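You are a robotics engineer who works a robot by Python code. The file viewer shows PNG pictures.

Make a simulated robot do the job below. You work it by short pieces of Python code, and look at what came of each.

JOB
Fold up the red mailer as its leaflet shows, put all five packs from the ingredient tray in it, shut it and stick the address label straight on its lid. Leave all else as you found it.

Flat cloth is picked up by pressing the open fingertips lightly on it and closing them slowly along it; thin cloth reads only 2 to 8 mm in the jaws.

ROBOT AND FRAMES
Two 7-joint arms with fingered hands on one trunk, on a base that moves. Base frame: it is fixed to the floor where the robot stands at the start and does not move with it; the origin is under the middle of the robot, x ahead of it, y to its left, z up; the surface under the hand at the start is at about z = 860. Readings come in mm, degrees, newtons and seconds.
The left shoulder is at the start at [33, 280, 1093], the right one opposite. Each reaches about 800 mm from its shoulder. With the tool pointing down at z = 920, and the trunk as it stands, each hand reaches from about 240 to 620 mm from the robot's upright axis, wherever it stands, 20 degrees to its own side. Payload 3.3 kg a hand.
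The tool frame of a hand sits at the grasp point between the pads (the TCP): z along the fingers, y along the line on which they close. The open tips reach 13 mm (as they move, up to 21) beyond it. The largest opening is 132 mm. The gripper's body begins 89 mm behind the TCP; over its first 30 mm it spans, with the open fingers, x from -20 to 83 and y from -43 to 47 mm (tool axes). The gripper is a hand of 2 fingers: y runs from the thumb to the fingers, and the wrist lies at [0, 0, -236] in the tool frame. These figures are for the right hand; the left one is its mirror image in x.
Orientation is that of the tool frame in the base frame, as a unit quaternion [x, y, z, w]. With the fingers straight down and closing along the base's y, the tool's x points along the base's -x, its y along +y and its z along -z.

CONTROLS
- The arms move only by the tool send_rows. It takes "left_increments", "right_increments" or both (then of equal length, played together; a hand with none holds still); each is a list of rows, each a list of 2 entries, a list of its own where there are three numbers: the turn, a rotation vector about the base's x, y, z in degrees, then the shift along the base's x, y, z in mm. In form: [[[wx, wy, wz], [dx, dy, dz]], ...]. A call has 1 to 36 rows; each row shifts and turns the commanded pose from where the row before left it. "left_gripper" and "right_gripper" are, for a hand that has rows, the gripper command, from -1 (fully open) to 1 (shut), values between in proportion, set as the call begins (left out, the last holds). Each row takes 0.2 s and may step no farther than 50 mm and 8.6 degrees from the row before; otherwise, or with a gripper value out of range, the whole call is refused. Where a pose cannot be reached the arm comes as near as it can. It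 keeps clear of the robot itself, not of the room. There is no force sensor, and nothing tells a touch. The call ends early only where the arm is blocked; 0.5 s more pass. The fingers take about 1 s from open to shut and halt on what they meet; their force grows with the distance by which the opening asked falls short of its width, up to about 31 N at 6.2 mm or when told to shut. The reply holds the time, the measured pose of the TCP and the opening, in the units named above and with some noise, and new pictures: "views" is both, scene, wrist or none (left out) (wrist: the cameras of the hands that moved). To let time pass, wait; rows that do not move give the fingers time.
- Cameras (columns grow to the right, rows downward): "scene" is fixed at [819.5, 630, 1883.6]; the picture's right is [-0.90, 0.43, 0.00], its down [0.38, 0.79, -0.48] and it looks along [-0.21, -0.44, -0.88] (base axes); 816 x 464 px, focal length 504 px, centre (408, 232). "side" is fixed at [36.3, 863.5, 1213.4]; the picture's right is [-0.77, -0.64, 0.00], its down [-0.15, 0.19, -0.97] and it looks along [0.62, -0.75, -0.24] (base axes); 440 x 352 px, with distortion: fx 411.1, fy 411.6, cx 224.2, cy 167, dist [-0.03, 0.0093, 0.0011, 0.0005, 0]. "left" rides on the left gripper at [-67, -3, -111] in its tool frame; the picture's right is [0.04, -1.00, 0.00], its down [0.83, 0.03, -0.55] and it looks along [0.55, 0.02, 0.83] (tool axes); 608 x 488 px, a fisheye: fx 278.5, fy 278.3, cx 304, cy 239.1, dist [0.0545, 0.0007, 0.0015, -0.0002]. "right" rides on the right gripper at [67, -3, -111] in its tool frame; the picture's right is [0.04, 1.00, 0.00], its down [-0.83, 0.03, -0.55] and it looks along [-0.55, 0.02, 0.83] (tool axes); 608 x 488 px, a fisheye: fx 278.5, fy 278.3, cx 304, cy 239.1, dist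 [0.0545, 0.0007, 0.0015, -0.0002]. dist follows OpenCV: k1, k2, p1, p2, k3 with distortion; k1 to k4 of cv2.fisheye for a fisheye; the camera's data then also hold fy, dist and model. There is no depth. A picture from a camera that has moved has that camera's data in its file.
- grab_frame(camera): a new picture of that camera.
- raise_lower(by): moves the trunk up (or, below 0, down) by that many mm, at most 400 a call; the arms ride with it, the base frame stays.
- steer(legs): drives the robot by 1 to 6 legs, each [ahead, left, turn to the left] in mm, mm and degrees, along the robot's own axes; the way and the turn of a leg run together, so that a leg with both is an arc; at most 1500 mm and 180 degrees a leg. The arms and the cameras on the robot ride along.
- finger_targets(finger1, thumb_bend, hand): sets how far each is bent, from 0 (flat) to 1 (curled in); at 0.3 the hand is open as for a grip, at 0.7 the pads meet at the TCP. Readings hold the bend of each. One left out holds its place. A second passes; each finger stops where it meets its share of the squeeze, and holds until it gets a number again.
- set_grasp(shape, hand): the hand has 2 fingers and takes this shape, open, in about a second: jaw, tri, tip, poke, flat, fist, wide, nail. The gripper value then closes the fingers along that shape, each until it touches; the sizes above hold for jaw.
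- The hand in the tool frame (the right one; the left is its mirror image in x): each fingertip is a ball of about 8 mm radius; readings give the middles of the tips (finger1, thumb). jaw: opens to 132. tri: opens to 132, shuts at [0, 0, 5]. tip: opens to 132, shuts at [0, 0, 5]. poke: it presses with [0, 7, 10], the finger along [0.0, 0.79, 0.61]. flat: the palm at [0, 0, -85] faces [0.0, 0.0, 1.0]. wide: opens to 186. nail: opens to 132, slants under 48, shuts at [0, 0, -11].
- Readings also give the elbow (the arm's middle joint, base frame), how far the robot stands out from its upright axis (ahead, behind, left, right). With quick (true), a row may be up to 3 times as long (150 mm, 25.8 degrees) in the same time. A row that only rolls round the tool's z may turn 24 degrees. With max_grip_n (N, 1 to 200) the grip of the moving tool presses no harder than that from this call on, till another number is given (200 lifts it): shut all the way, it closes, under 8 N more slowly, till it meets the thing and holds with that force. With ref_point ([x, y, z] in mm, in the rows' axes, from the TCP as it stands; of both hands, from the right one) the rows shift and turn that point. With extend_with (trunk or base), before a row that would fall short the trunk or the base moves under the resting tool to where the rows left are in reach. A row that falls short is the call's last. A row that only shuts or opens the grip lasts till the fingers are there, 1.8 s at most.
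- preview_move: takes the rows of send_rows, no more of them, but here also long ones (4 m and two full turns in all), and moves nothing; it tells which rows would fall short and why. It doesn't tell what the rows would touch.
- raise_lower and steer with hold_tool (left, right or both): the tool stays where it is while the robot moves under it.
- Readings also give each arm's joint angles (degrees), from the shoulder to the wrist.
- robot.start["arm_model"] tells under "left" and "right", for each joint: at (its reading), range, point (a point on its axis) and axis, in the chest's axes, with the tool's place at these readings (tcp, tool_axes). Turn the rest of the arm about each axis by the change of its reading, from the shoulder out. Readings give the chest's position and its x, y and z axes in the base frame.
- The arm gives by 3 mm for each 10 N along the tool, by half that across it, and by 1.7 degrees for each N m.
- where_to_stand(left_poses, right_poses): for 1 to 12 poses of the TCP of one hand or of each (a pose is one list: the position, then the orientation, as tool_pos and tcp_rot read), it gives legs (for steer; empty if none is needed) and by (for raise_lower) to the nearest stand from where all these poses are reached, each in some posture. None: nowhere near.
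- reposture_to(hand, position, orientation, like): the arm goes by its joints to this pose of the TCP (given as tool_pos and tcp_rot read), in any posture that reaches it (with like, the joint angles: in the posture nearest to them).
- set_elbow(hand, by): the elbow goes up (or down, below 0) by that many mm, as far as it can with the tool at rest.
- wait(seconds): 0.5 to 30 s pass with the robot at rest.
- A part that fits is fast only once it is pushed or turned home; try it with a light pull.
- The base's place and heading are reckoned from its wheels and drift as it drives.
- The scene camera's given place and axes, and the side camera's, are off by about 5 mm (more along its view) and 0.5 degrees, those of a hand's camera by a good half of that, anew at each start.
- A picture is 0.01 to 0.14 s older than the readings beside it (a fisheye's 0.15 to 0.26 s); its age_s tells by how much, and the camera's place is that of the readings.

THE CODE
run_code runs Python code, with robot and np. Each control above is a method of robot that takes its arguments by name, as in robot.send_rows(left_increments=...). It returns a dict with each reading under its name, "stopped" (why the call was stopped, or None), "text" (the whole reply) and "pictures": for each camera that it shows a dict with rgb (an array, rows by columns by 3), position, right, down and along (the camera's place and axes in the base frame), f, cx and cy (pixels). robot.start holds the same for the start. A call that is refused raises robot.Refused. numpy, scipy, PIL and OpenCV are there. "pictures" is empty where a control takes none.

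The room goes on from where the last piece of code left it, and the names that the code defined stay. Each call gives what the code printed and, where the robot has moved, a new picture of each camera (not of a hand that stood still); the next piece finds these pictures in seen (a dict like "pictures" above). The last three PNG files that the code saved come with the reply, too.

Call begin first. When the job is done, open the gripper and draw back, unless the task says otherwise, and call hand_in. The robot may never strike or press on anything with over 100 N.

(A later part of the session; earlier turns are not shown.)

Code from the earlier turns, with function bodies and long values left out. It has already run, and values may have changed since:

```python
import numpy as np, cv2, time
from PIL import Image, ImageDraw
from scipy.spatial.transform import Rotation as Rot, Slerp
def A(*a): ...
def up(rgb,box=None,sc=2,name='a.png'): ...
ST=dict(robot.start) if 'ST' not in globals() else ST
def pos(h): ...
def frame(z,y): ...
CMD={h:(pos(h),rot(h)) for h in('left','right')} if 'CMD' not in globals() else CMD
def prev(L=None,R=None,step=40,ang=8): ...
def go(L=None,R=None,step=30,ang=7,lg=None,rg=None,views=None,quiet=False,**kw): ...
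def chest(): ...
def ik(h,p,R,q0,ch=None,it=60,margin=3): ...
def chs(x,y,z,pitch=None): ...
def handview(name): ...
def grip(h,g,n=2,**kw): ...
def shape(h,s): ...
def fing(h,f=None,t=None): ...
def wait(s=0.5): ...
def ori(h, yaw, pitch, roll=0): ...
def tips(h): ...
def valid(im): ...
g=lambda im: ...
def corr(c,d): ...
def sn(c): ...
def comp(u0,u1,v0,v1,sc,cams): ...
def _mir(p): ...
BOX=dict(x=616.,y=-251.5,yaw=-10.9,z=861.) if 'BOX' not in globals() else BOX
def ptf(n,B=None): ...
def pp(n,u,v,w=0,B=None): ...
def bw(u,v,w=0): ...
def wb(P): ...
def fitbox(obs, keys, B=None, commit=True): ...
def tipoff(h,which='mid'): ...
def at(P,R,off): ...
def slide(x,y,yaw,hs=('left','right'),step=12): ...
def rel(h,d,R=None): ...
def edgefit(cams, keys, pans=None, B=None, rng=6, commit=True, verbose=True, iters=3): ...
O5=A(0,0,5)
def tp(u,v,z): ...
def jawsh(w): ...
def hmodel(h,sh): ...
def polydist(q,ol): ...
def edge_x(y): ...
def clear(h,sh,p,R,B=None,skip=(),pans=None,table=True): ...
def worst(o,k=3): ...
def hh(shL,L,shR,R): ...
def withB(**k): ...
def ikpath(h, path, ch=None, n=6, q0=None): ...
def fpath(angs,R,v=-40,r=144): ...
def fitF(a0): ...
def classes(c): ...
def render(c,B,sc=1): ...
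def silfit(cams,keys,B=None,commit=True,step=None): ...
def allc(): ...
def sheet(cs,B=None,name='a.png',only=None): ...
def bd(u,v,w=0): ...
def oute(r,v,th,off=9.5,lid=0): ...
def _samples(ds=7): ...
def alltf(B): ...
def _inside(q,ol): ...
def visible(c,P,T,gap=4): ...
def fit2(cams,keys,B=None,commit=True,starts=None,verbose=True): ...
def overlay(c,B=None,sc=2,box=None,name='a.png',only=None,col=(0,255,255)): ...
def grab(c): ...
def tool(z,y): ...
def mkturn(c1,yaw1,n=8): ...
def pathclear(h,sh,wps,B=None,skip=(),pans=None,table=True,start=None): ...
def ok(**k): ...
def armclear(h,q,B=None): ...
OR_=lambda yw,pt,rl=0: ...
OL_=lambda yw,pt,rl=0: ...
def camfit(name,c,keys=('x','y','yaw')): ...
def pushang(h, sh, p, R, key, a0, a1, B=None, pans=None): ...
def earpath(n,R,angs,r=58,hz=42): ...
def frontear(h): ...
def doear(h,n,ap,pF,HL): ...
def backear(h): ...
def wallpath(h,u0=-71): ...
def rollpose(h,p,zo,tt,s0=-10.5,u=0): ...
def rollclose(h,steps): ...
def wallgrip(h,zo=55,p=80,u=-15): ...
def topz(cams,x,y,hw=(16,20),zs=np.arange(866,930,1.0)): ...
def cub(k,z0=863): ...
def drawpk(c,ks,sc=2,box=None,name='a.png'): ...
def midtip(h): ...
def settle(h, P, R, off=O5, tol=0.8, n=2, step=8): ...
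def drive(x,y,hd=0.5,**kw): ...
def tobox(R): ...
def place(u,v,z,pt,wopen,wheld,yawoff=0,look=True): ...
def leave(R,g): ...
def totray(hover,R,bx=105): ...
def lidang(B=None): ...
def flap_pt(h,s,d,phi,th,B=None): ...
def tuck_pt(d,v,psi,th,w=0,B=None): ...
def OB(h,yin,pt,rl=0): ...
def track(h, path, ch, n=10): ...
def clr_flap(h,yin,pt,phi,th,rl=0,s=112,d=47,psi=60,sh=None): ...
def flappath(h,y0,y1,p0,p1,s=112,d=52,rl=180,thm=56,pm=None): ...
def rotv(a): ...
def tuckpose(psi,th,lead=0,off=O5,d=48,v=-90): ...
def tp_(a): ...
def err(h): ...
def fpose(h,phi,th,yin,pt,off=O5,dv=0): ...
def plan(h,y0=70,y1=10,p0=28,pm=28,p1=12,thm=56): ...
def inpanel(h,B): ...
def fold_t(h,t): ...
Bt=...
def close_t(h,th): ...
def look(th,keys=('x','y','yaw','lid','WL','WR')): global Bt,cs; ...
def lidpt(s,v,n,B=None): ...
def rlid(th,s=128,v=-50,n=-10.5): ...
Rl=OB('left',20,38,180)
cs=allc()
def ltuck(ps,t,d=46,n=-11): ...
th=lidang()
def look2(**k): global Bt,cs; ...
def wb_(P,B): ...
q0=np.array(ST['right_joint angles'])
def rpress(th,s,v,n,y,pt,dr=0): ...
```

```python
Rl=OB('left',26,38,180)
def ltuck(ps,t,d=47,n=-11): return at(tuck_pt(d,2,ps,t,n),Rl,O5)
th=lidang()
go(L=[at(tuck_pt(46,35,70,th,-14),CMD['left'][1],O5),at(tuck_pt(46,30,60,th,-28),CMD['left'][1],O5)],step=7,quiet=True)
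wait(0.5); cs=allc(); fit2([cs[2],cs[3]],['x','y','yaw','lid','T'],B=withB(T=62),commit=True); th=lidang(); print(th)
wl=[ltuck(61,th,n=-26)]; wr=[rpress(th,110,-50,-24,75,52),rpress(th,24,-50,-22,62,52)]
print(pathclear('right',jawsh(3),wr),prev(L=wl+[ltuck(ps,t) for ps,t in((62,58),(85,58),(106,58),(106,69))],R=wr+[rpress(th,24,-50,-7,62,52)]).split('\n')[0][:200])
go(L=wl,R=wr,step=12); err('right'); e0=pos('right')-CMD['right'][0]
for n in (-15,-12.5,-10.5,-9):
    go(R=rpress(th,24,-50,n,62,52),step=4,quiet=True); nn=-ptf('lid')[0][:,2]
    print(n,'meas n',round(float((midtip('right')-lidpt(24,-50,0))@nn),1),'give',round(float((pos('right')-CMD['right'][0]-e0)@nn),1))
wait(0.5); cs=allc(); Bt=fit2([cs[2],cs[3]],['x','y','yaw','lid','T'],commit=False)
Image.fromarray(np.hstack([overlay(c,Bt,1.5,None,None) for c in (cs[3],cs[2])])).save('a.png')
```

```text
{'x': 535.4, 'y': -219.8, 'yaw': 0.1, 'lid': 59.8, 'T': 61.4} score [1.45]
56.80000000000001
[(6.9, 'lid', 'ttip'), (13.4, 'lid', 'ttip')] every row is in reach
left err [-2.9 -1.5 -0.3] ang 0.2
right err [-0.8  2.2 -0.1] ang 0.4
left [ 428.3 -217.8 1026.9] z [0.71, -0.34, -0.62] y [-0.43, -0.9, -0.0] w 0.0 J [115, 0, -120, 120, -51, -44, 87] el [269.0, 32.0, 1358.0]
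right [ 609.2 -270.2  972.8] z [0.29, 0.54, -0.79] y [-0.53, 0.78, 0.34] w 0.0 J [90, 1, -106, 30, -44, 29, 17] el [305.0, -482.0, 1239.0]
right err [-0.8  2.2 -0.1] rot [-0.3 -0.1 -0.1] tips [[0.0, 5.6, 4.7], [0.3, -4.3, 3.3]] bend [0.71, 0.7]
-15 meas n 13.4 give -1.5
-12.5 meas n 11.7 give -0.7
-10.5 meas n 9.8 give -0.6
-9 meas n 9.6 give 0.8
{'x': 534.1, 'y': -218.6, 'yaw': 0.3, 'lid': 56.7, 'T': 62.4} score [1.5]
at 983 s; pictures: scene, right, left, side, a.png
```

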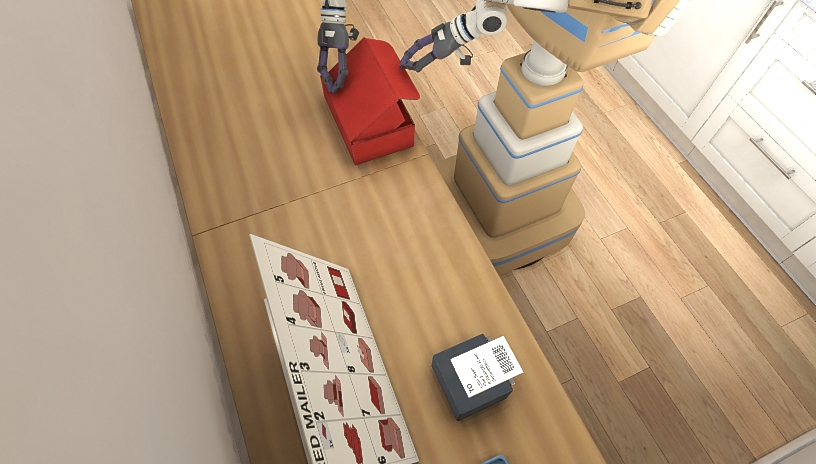

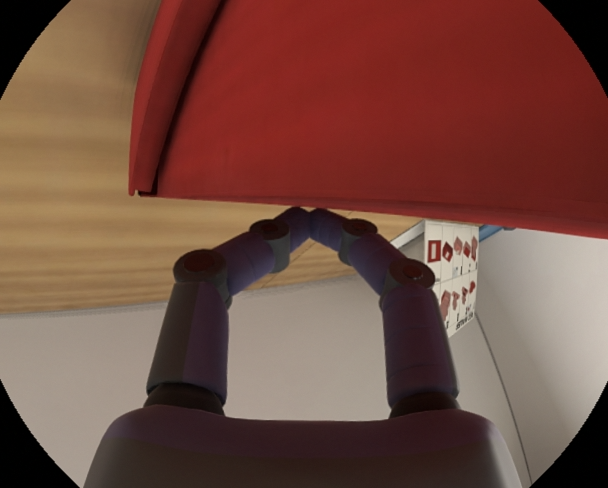

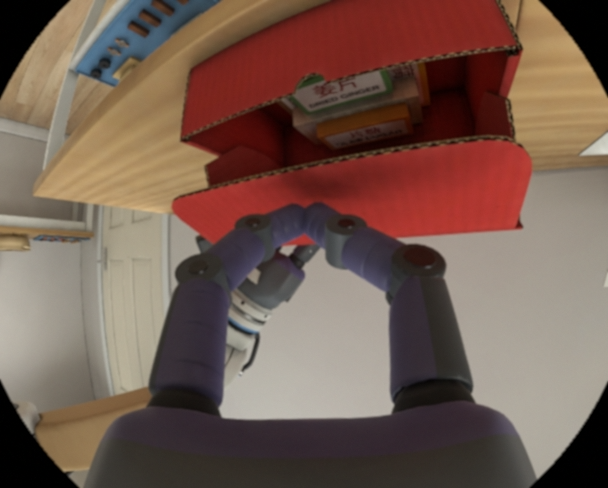

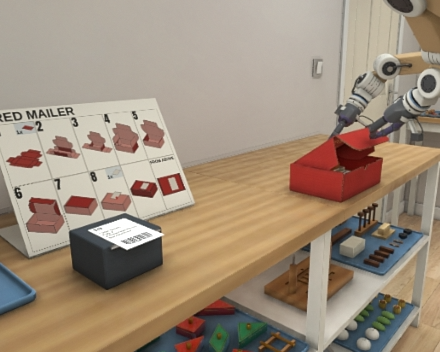

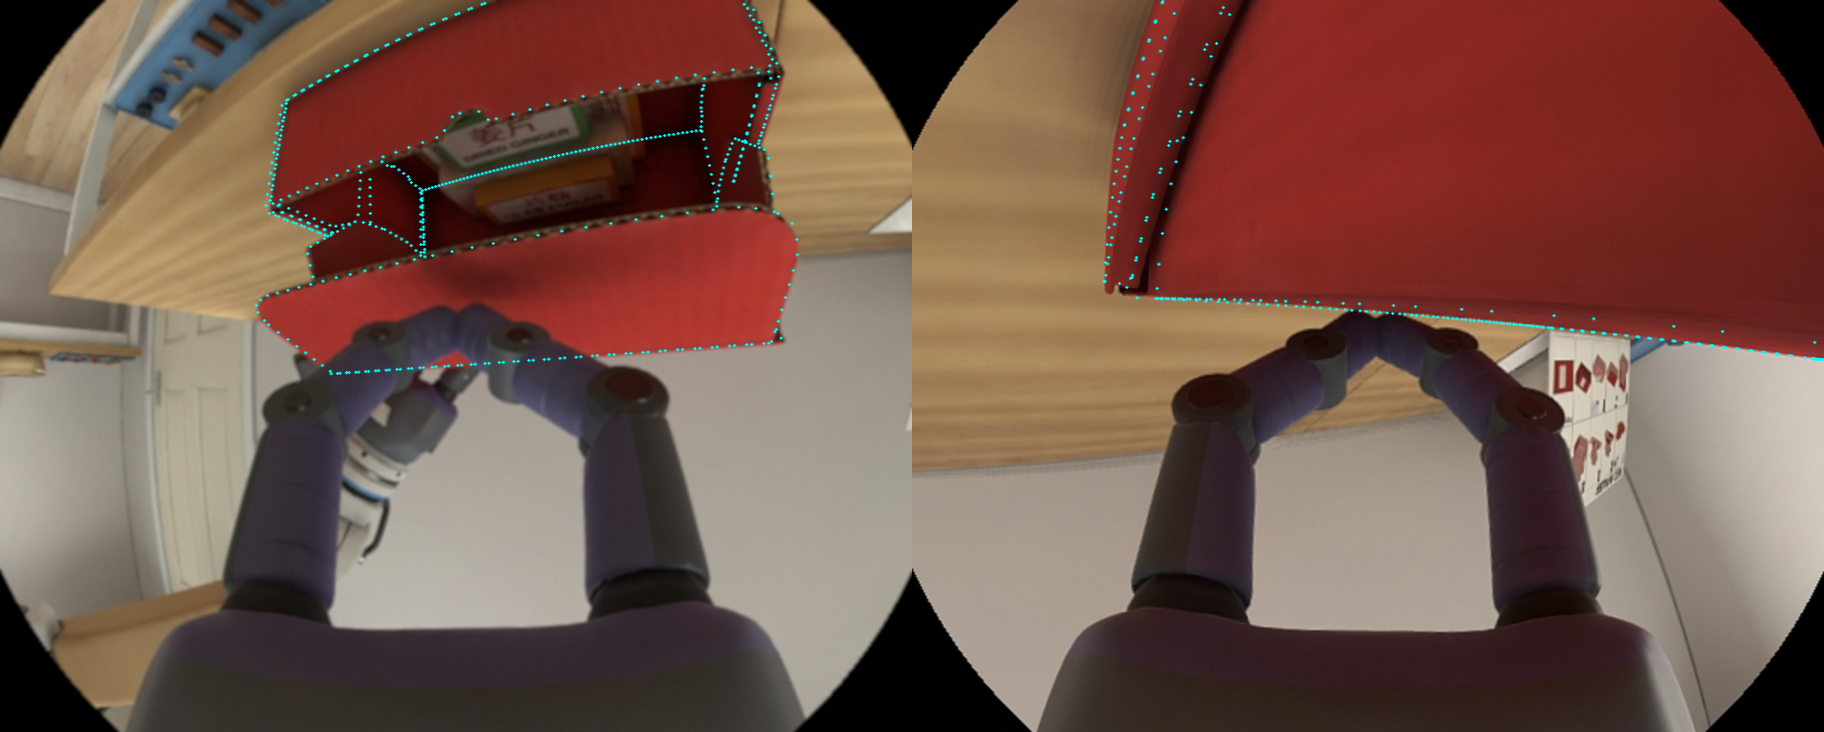

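```python
go(R=rpress(th,24,-50,-6.5,62,52),step=3,quiet=True); nn=-ptf('lid')[0][:,2]
print('meas n',round(float((midtip('right')-lidpt(24,-50,0))@nn),1),'give',round(float((pos('right')-CMD['right'][0]-e0)@nn),1))
wait(0.5); cs=allc(); fit2([cs[2],cs[3]],['x','y','yaw','lid','T'],B=Bt,commit=True); t1=lidang()
go(L=[ltuck(ps,t1+1.5*(ps-62)/32) for ps in (62,70,78,86,94)],step=5,quiet=True); look2(T=90)
```

```text
meas n 9.5 give 3.1
{'x': 534.5, 'y': -219.1, 'yaw': 0.3, 'lid': 57.8, 'T': 63.2} score [1.47]
left err [-4.3  0.5  1.3] ang 0.2
left err [-4.3  0.5  1.2] rot [ 0.1 -0.1  0.2] tips [[-0.3, 6.0, 5.2], [0.9, -5.4, 4.0]] bend [0.71, 0.71]
right err [-0.8  1.6  0.9] rot [-0.1 -0.3 -0.2] tips [[-0.6, 7.0, 5.3], [0.3, -4.3, 3.3]] bend [0.71, 0.7]
{'x': 534.3, 'y': -218.9, 'yaw': 0.1, 'lid': 62.8, 'T': 90.0} score [1.48, 1.48, 1.6]
theta 59.80000000000001 tuck tip [-87.    0.   93.8] wall top [-83.1  50.   75.9]
at 987 s; pictures: scene, left, side, a.png, b.png
```

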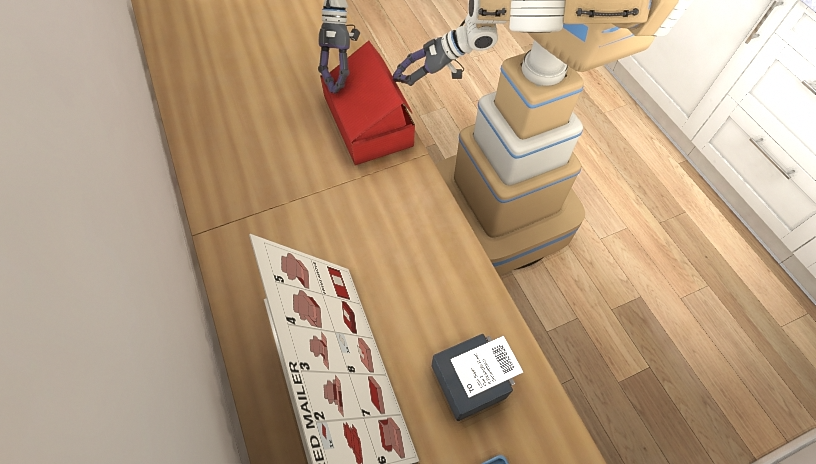

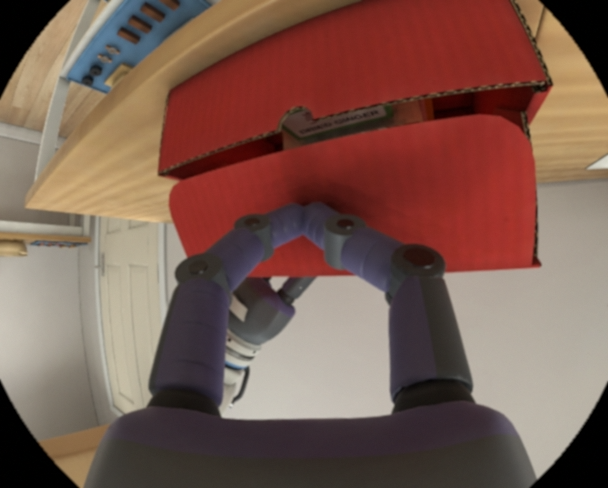

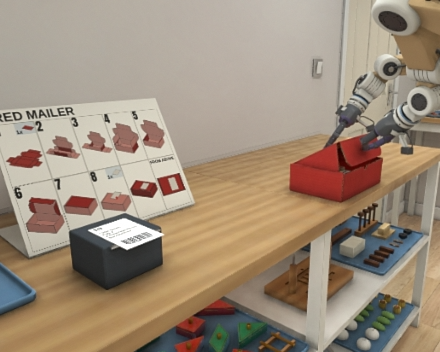

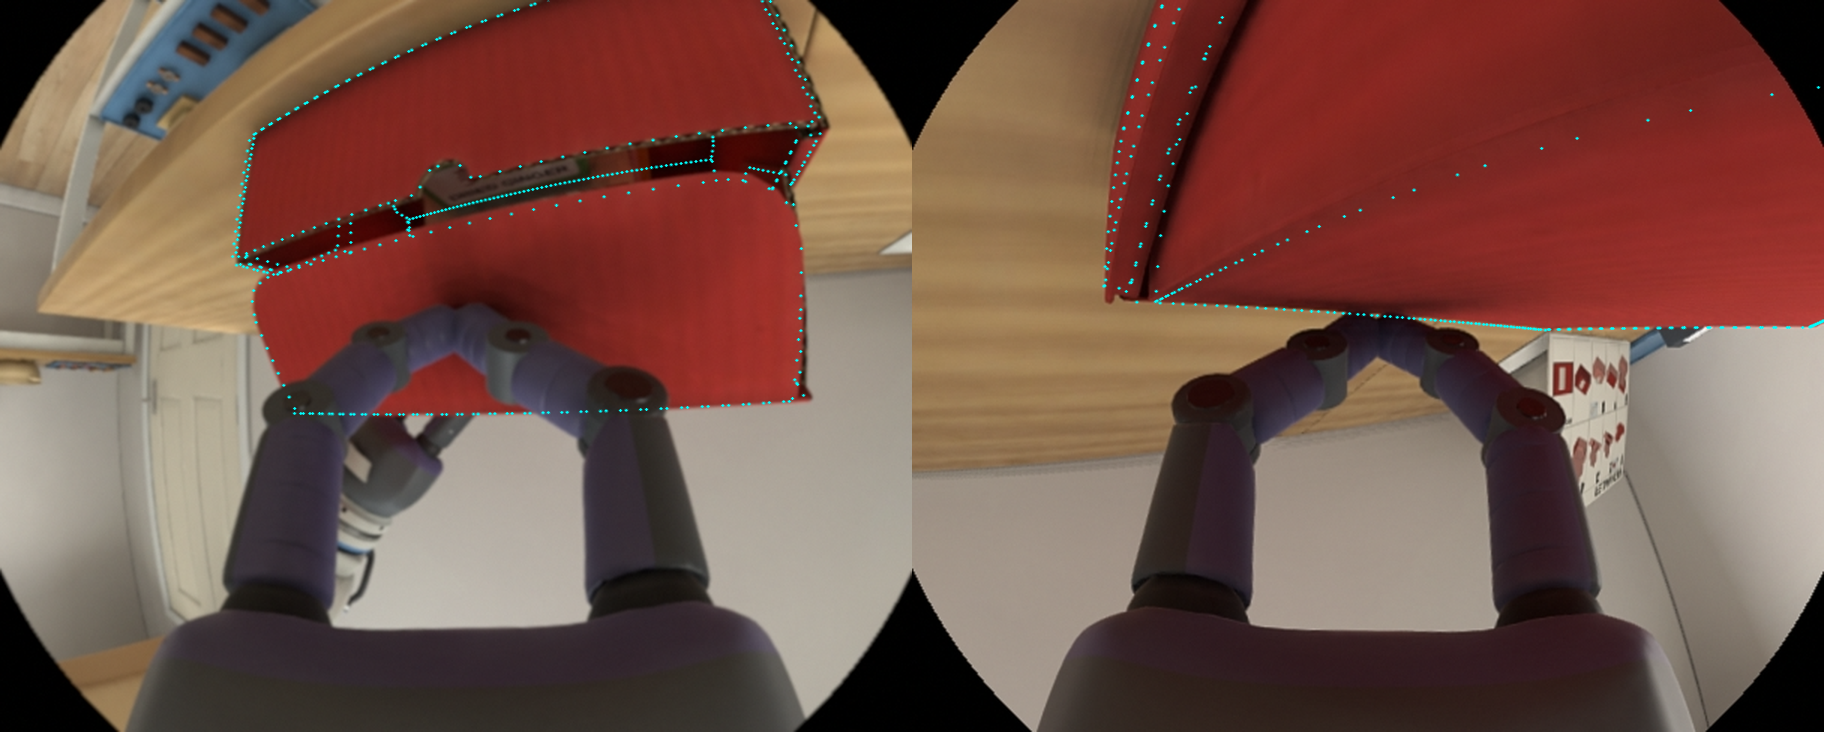

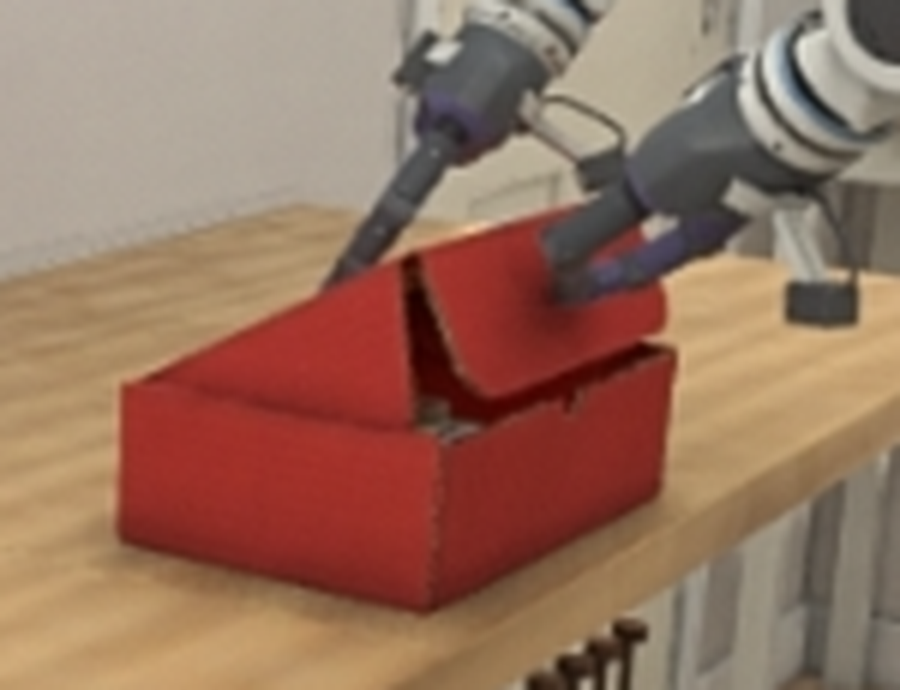

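```python
BOX.update(Bt)
def intuck(B=None):
    Rm,t=ptf('T',B or BOX); q=(midtip('left')-t)@Rm; return q-A(313,0,0)
def step_tuck(ps,t,press=-7.5):
    d,v,n=intuck(); cur=pp('T',313+d,v,n); b=withB(T=ps,lid=t+90-BOX['B'])
    W=[]
    for f in (0.34,0.67,1):
        bb=withB(T=BOX['T']+(ps-BOX['T'])*f,lid=BOX['lid']+(b['lid']-BOX['lid'])*f)
        W.append(((CMD['left'][0]+pp('T',313+d,v,n,bb)-cur,CMD['left'][1]),rpress(lidang(bb),24,-50,press,62,52)))
    go(L=[w[0] for w in W],R=[w[1] for w in W],step=3,quiet=True)
print(intuck())
step_tuck(103,60.3); look2(T=102); print(intuck(Bt))
```

```text
[ 38.3   1.8 -14.9]
left err [-4.7  0.3  1.2] ang 0.2
left err [-4.6  0.3  1.1] rot [ 0.2 -0.   0.1] tips [[-0.3, 6.0, 5.2], [0.9, -5.4, 4.0]] bend [0.71, 0.71]
right err [0.1 2.5 1.6] rot [ 0.1 -0.2 -0.4] tips [[0.5, 5.5, 4.8], [0.3, -4.3, 3.3]] bend [0.71, 0.7]
{'x': 535.2, 'y': -218.2, 'yaw': 1.0, 'lid': 63.9, 'T': 94.9} score [1.55, 1.55, 1.56]
theta 60.900000000000006 tuck tip [-81.8  -0.   87.7] wall top [-83.1  50.   75.9]
[ 38.8   2.2 -10.7]
at 989 s; pictures: scene, left, side, a.png, b.png
```

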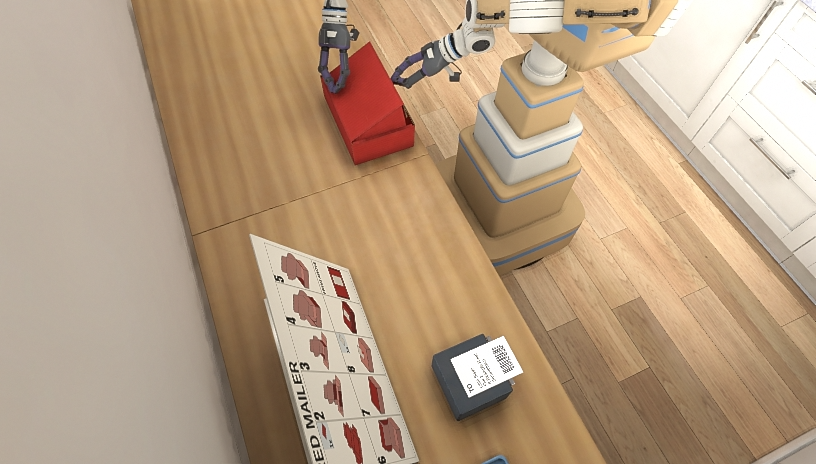

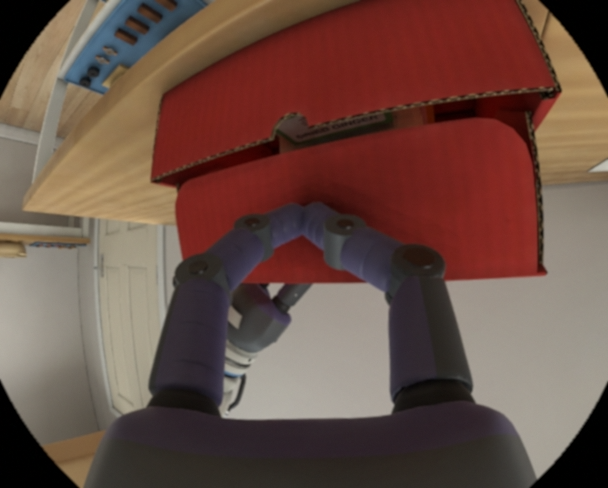

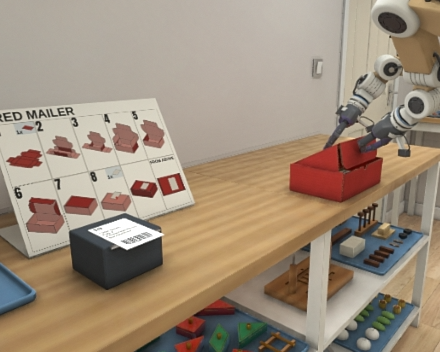

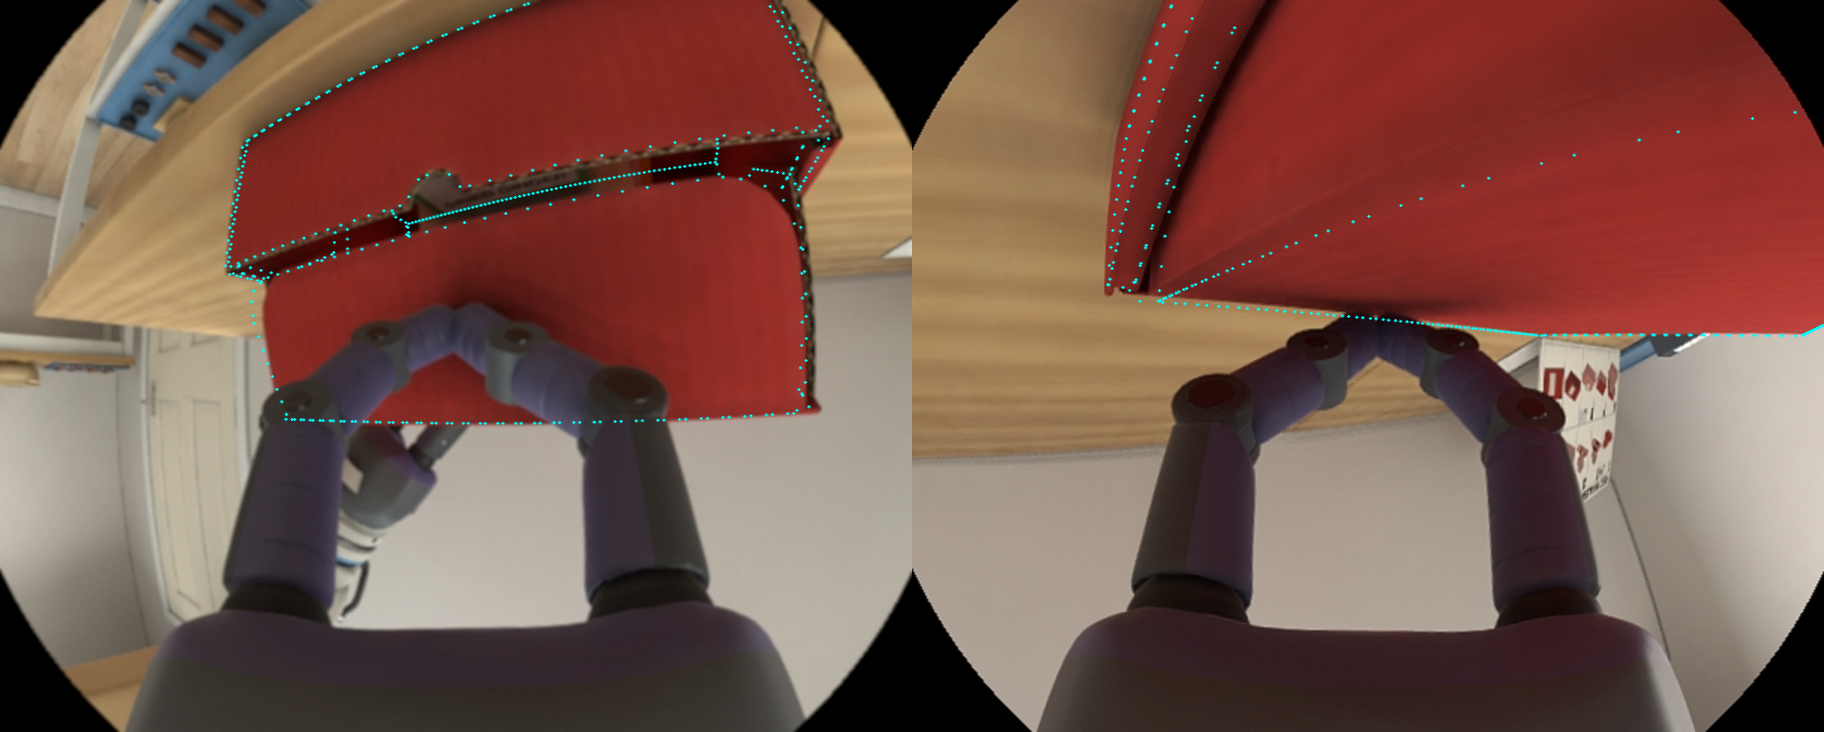

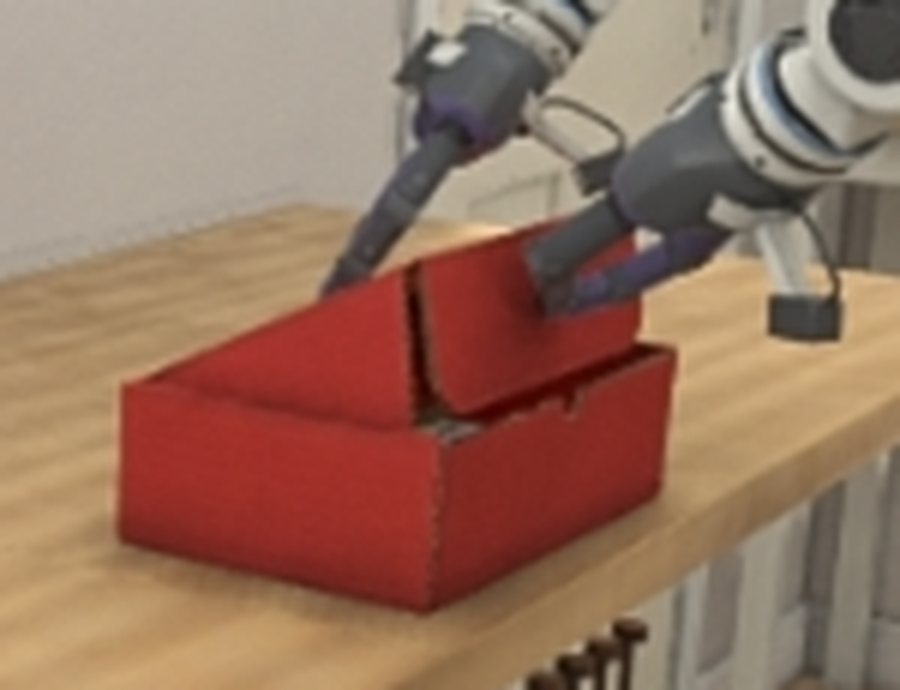

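```python
Bs=fit2([cs[1]],['x','y','yaw'],B={**Bt,'T':102},commit=False,starts=[{},{'x':Bt['x']-12,'y':Bt['y']-12,'yaw':-2},{'x':Bt['x']-20,'y':Bt['y']-20,'yaw':-3}])
for i in range(2): Bs=fit2([cs[1]],['x','y','yaw'],B=Bs,commit=False)
Image.fromarray(np.hstack([overlay(cs[1],{**Bs,'T':T},8,(300,125,395,205),None,only=['T','F','WL','OL']) for T in (95,104)])).save('b.png')
Image.fromarray(np.hstack([overlay(cs[3],{**Bt,'T':T,'lid':l,'x':x,'yaw':0.3},2,(130,60,570,300),None,only=['T','F']) for T,l,x in ((96,63.9,535.2),(104,63.3,534.3))])).save('a.png')
```

```text
{'x': 517.0, 'y': -236.2, 'yaw': -3.4} score [1.17, 1.16, 1.16]
{'x': 517.0, 'y': -236.2, 'yaw': -3.4} score [1.16]
{'x': 517.0, 'y': -236.2, 'yaw': -3.4} score [1.16]
at 989 s; pictures: b.png, a.png
```

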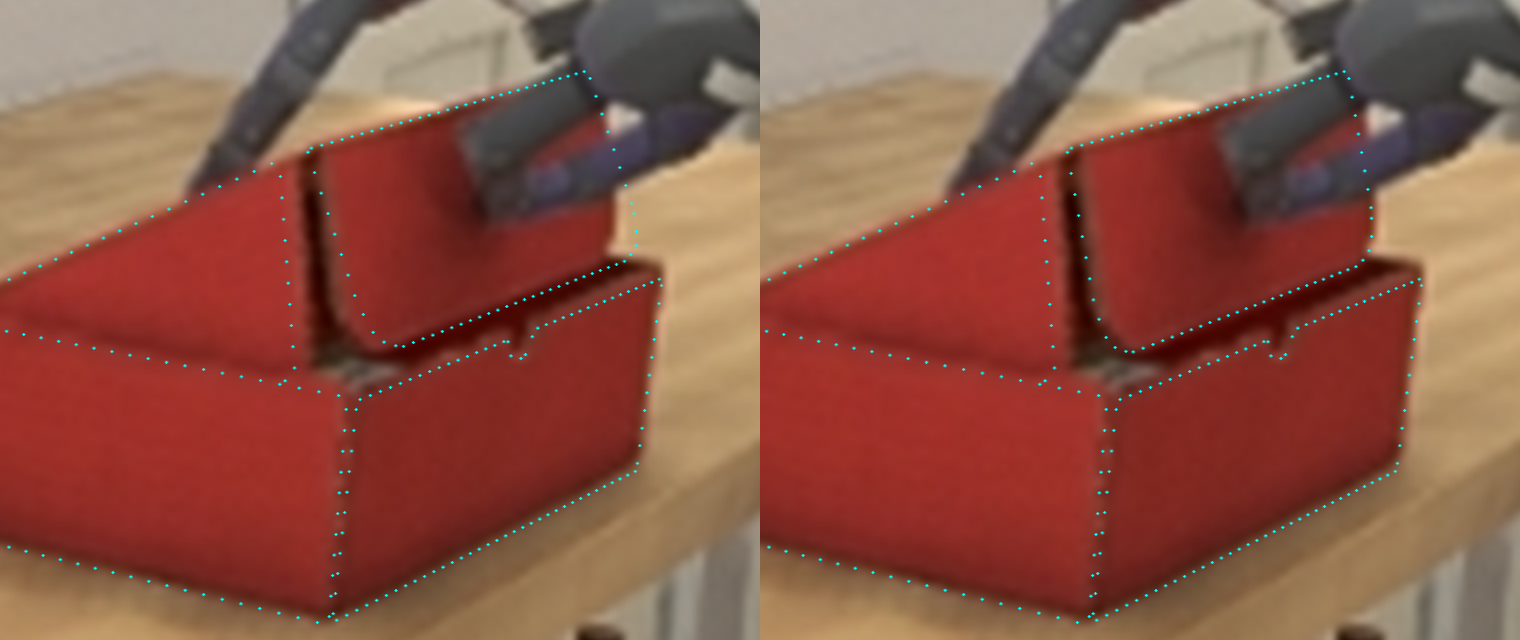

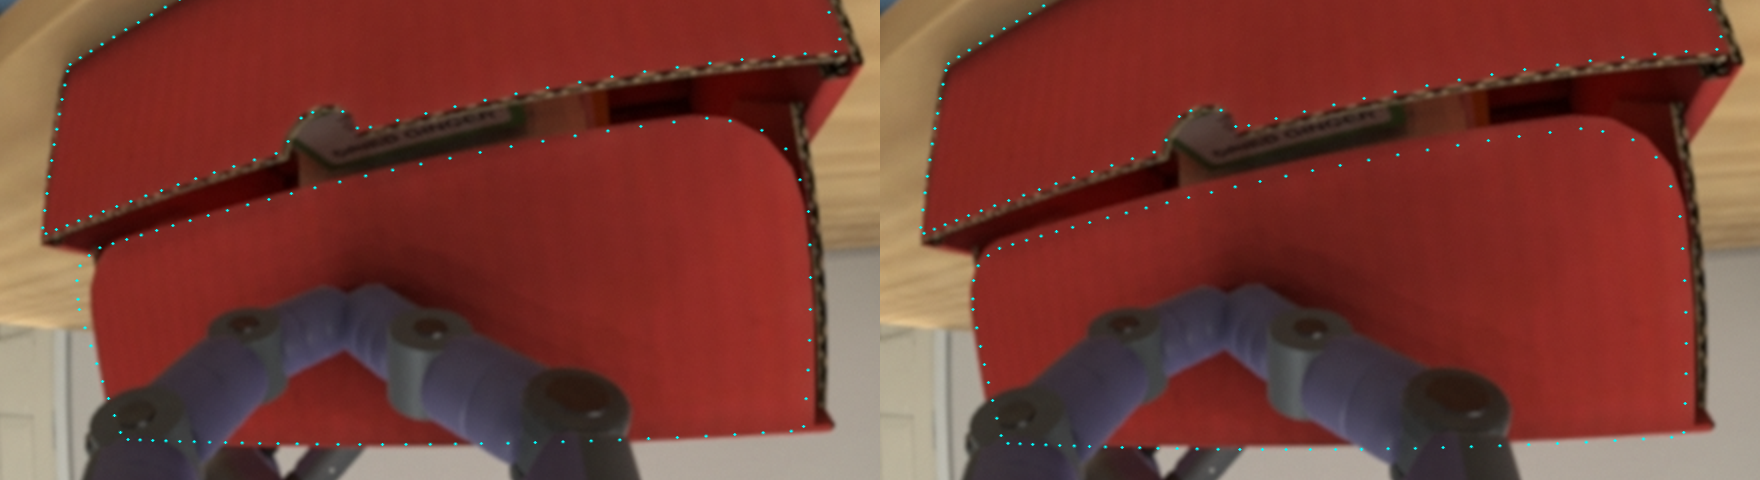

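```python
BOX.update({**Bt,'T':103.5,'lid':63.6,'x':534.5,'yaw':0.4})
step_tuck(103.5,66); BOX.update(T=103.5,lid=69); wait(0.5); s1=grab('side'); l1=grab('left')
err('left'); err('right')
Image.fromarray(np.hstack([overlay(s1,{**Bs,'T':103.5,'lid':69},8,(300,125,395,205),None,only=['T','F','WL','OL']),np.array(up(l1,(130,20,570,340),2,None))])).save('a.png')
```

```text
left err [-5.3 -0.1  0.3] ang 0.1
left err [-5.3 -0.1  0.1] rot [ 0.2 -0.   0.1] tips [[-0.3, 6.0, 5.2], [0.9, -5.4, 4.0]] bend [0.71, 0.71]
right err [0.5 0.5 2.3] rot [ 0.1 -0.3 -0.1] tips [[0.5, 5.5, 4.8], [0.3, -4.3, 3.3]] bend [0.71, 0.7]
at 991 s; pictures: scene, right, left, side, a.png
```

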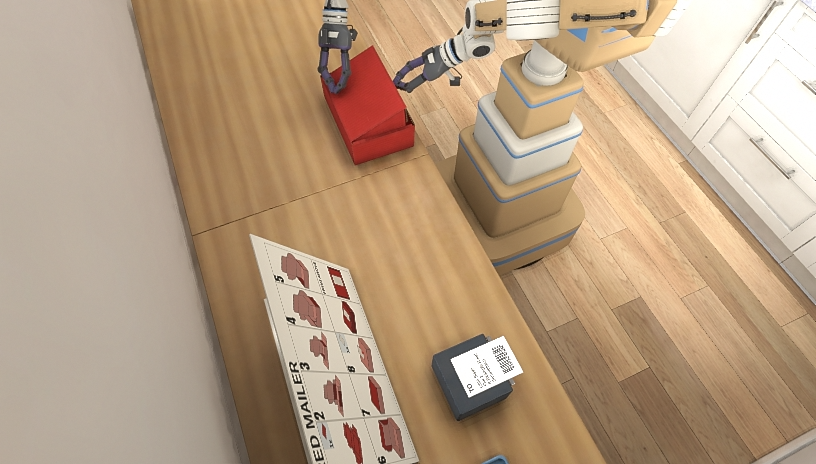

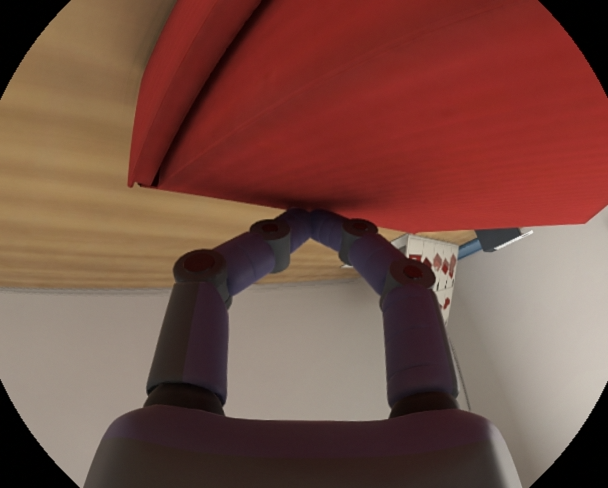

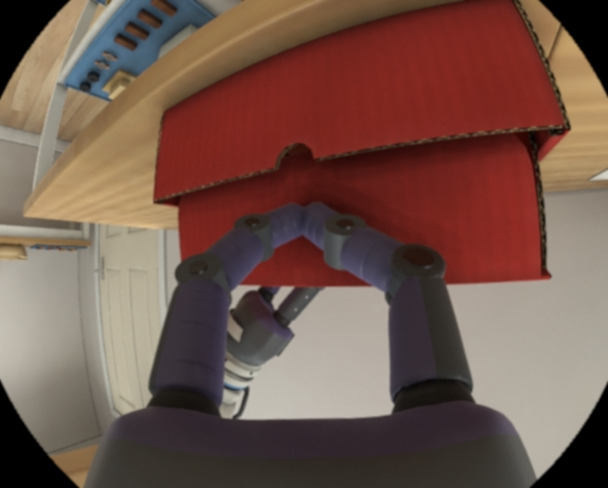

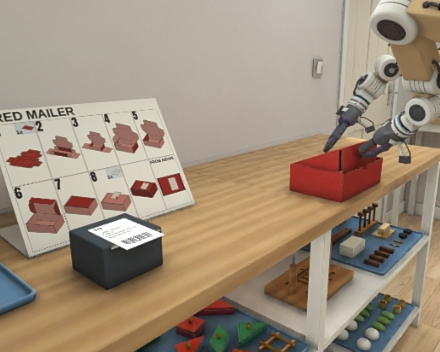

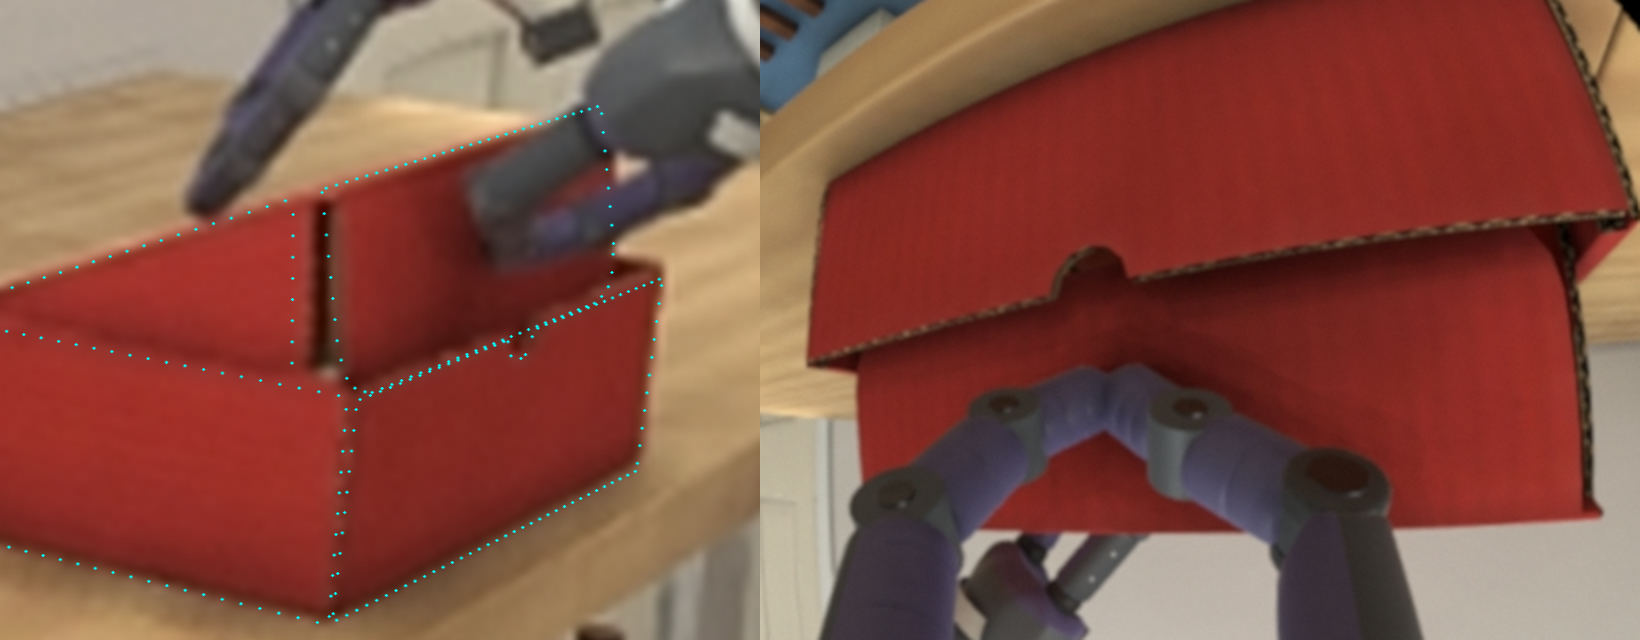

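```python
BOX.update(T=103.5,lid=69.5)
step_tuck(102,72.5); BOX.update(T=102,lid=75.5); wait(0.5); s1=grab('side'); l1=grab('left'); err('left'); err('right'); print(wb(midtip('left')))
go(L=rel('left',bd(-12,0,3)),step=4,quiet=True); go(L=rel('left',bd(-12,0,14)),step=6,quiet=True); wait(0.7); s2=grab('side'); l2=grab('left')
Image.fromarray(np.vstack([np.hstack([np.array(up(s,(280,125,400,205),6,None)),np.array(up(l,(100,0,608,320),1.5,None))]) for s,l in((s1,l1),(s2,l2))])).save('a.png')
cs=allc(); Bt=fit2([cs[2],cs[3]],['x','y','yaw','lid','T','F'],B=withB(T=98),commit=False,starts=[{},{'lid':72}]); print(lidang(Bt))
```

```text
left err [-3.1 -1.2 -0.5] rot [ 0.2 -0.  -0.1] tips [[-0.3, 6.0, 5.2], [0.9, -5.4, 4.0]] bend [0.71, 0.71]
right err [-0.4  0.5  3.6] rot [-0.1 -0.3  0.1] tips [[0.5, 5.5, 4.8], [0.3, -4.3, 3.3]] bend [0.71, 0.7]
[-82.8  -0.1  87.4]
{'x': 535.5, 'y': -218.9, 'yaw': 0.5, 'lid': 75.4, 'T': 76.6, 'F': 92.2} score [1.6, 1.58]
72.4
at 996 s; pictures: scene, right, left, side, a.png
```

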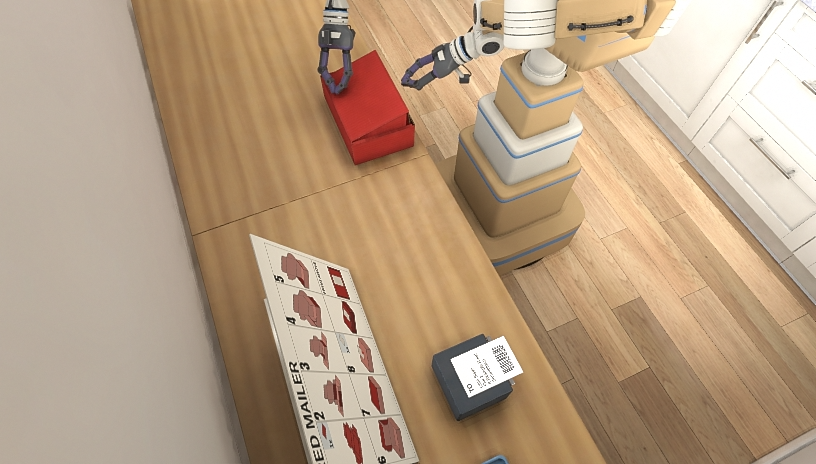

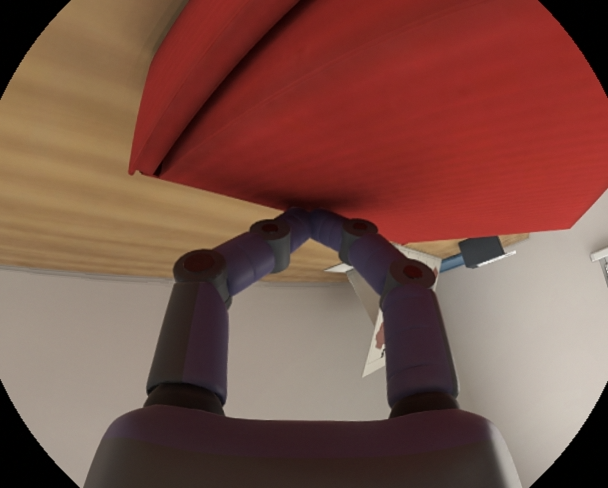

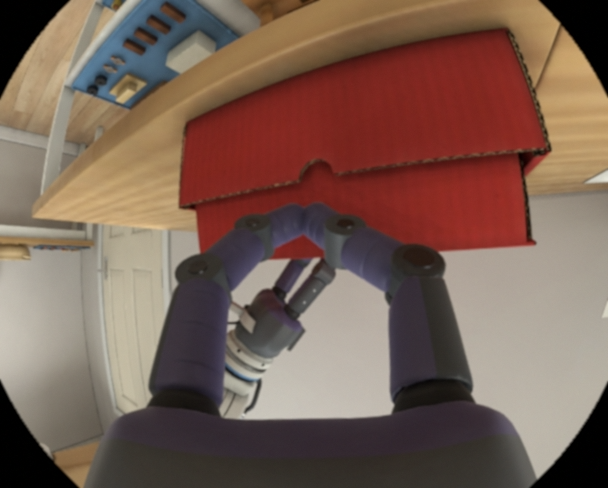

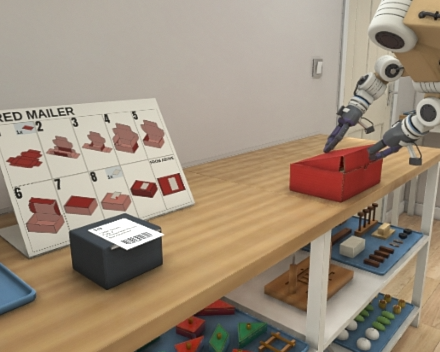

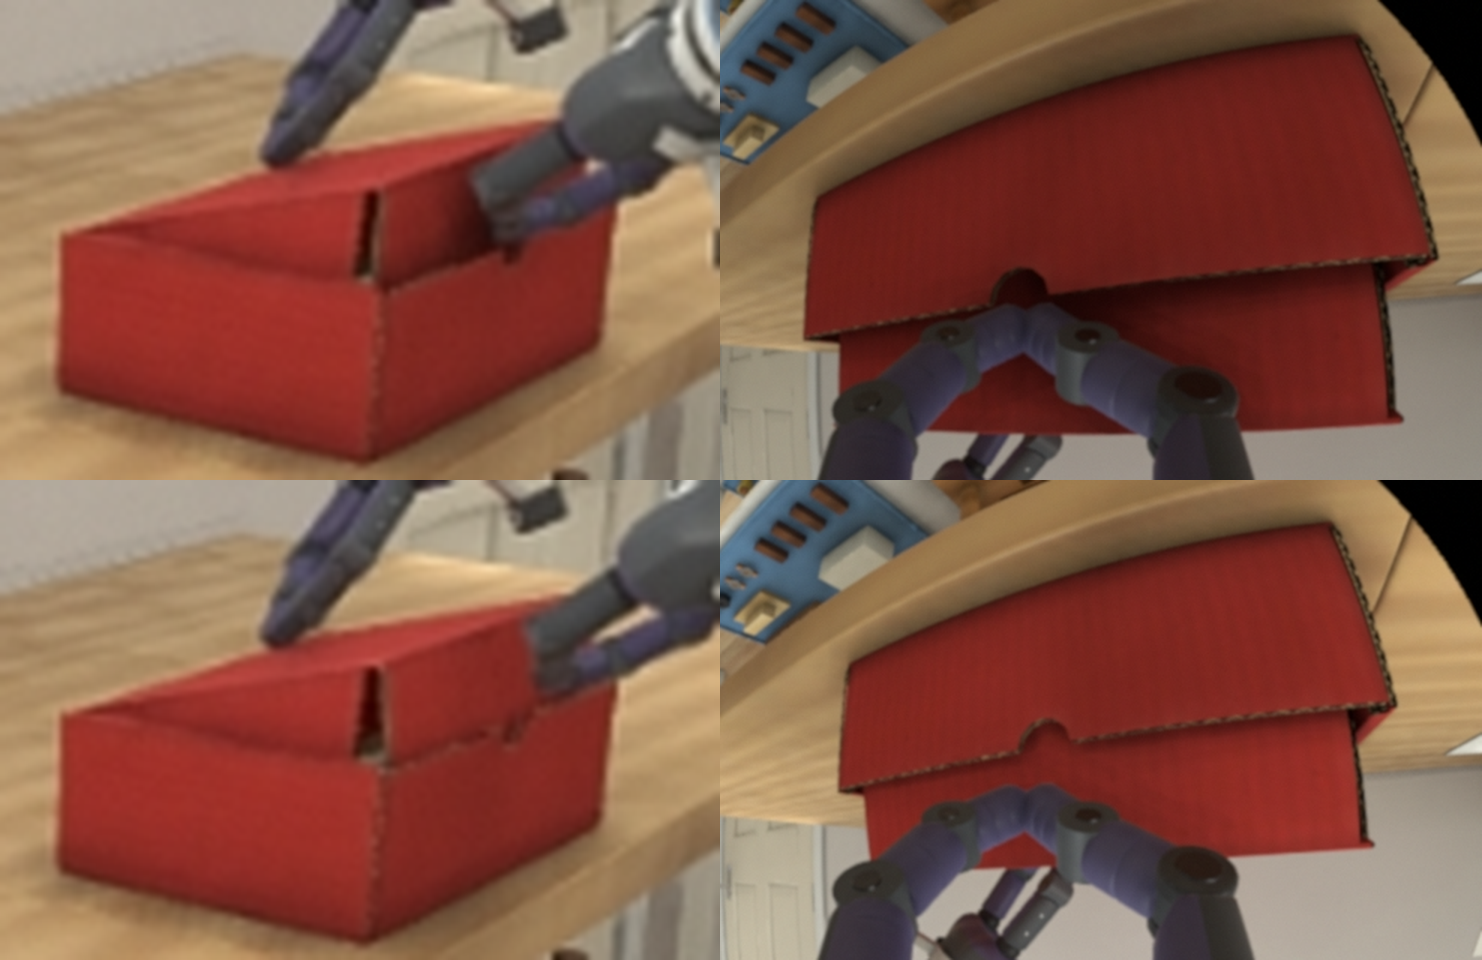

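```python
BOX.update(x=535.0,y=-218.9,yaw=0.4,lid=75.4,T=96,F=87.5)
Rp=OB('left',26,52,180)
def lpress(th,s=138,v=8,n=-11.5): return at(lidpt(s,v,n,withB(lid=th+90-BOX['B'])),Rp,O5)
w=[at(bw(-108,5,150),OB('left',26,46,180),O5),lpress(72,n=-28),lpress(72,n=-14)]
print(pathclear('left',jawsh(3),w),hh(jawsh(3),lpress(72),jawsh(3),CMD['right']),hh(jawsh(3),lpress(90),jawsh(3),CMD['right']))
assert ok(L=w+[lpress(t) for t in (78,84,90)])
go(L=w,step=10,quiet=True); err('left')
go(L=[lpress(t) for t in (74,77,80)],step=4,quiet=True); err('left')
go(R=rel('right',[0,0,14]),step=7,quiet=True)
go(L=[lpress(t) for t in (83,86,88)],step=4,quiet=True); err('left'); print(wb(midtip('left')))
wait(0.5); s2=grab('side'); l2=grab('left')
Image.fromarray(np.hstack([np.array(up(s2,(280,125,400,205),6,None)),np.array(up(l2,(100,0,608,320),1.5,None))])).save('a.png')
```

```text
[(25.2, 'T', 'ttip'), (15.0, 'T', 'ftip'), (5.4, 'lid', 'ftip')] (65.5, 'ftip', 'f1') (84.7, 'ftip', 'f1')
left err [-2.2 -0.8  0.7] rot [-0.1  0.1  0. ] tips [[-0.4, 4.3, 5.5], [0.9, -5.4, 4.0]] bend [0.71, 0.7]
left err [-3.5 -0.6  1.7] rot [-0.2 -0.1  0.1] tips [[-0.4, 4.3, 5.5], [0.9, -5.4, 4.0]] bend [0.71, 0.7]
left err [-1.9  0.  -0.6] rot [-0.   0.2  0.3] tips [[-0.4, 4.3, 5.5], [0.9, -5.4, 4.0]] bend [0.71, 0.7]
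[-55.1   8.5  92.4]
at 1005 s; pictures: scene, right, left, side, a.png
```

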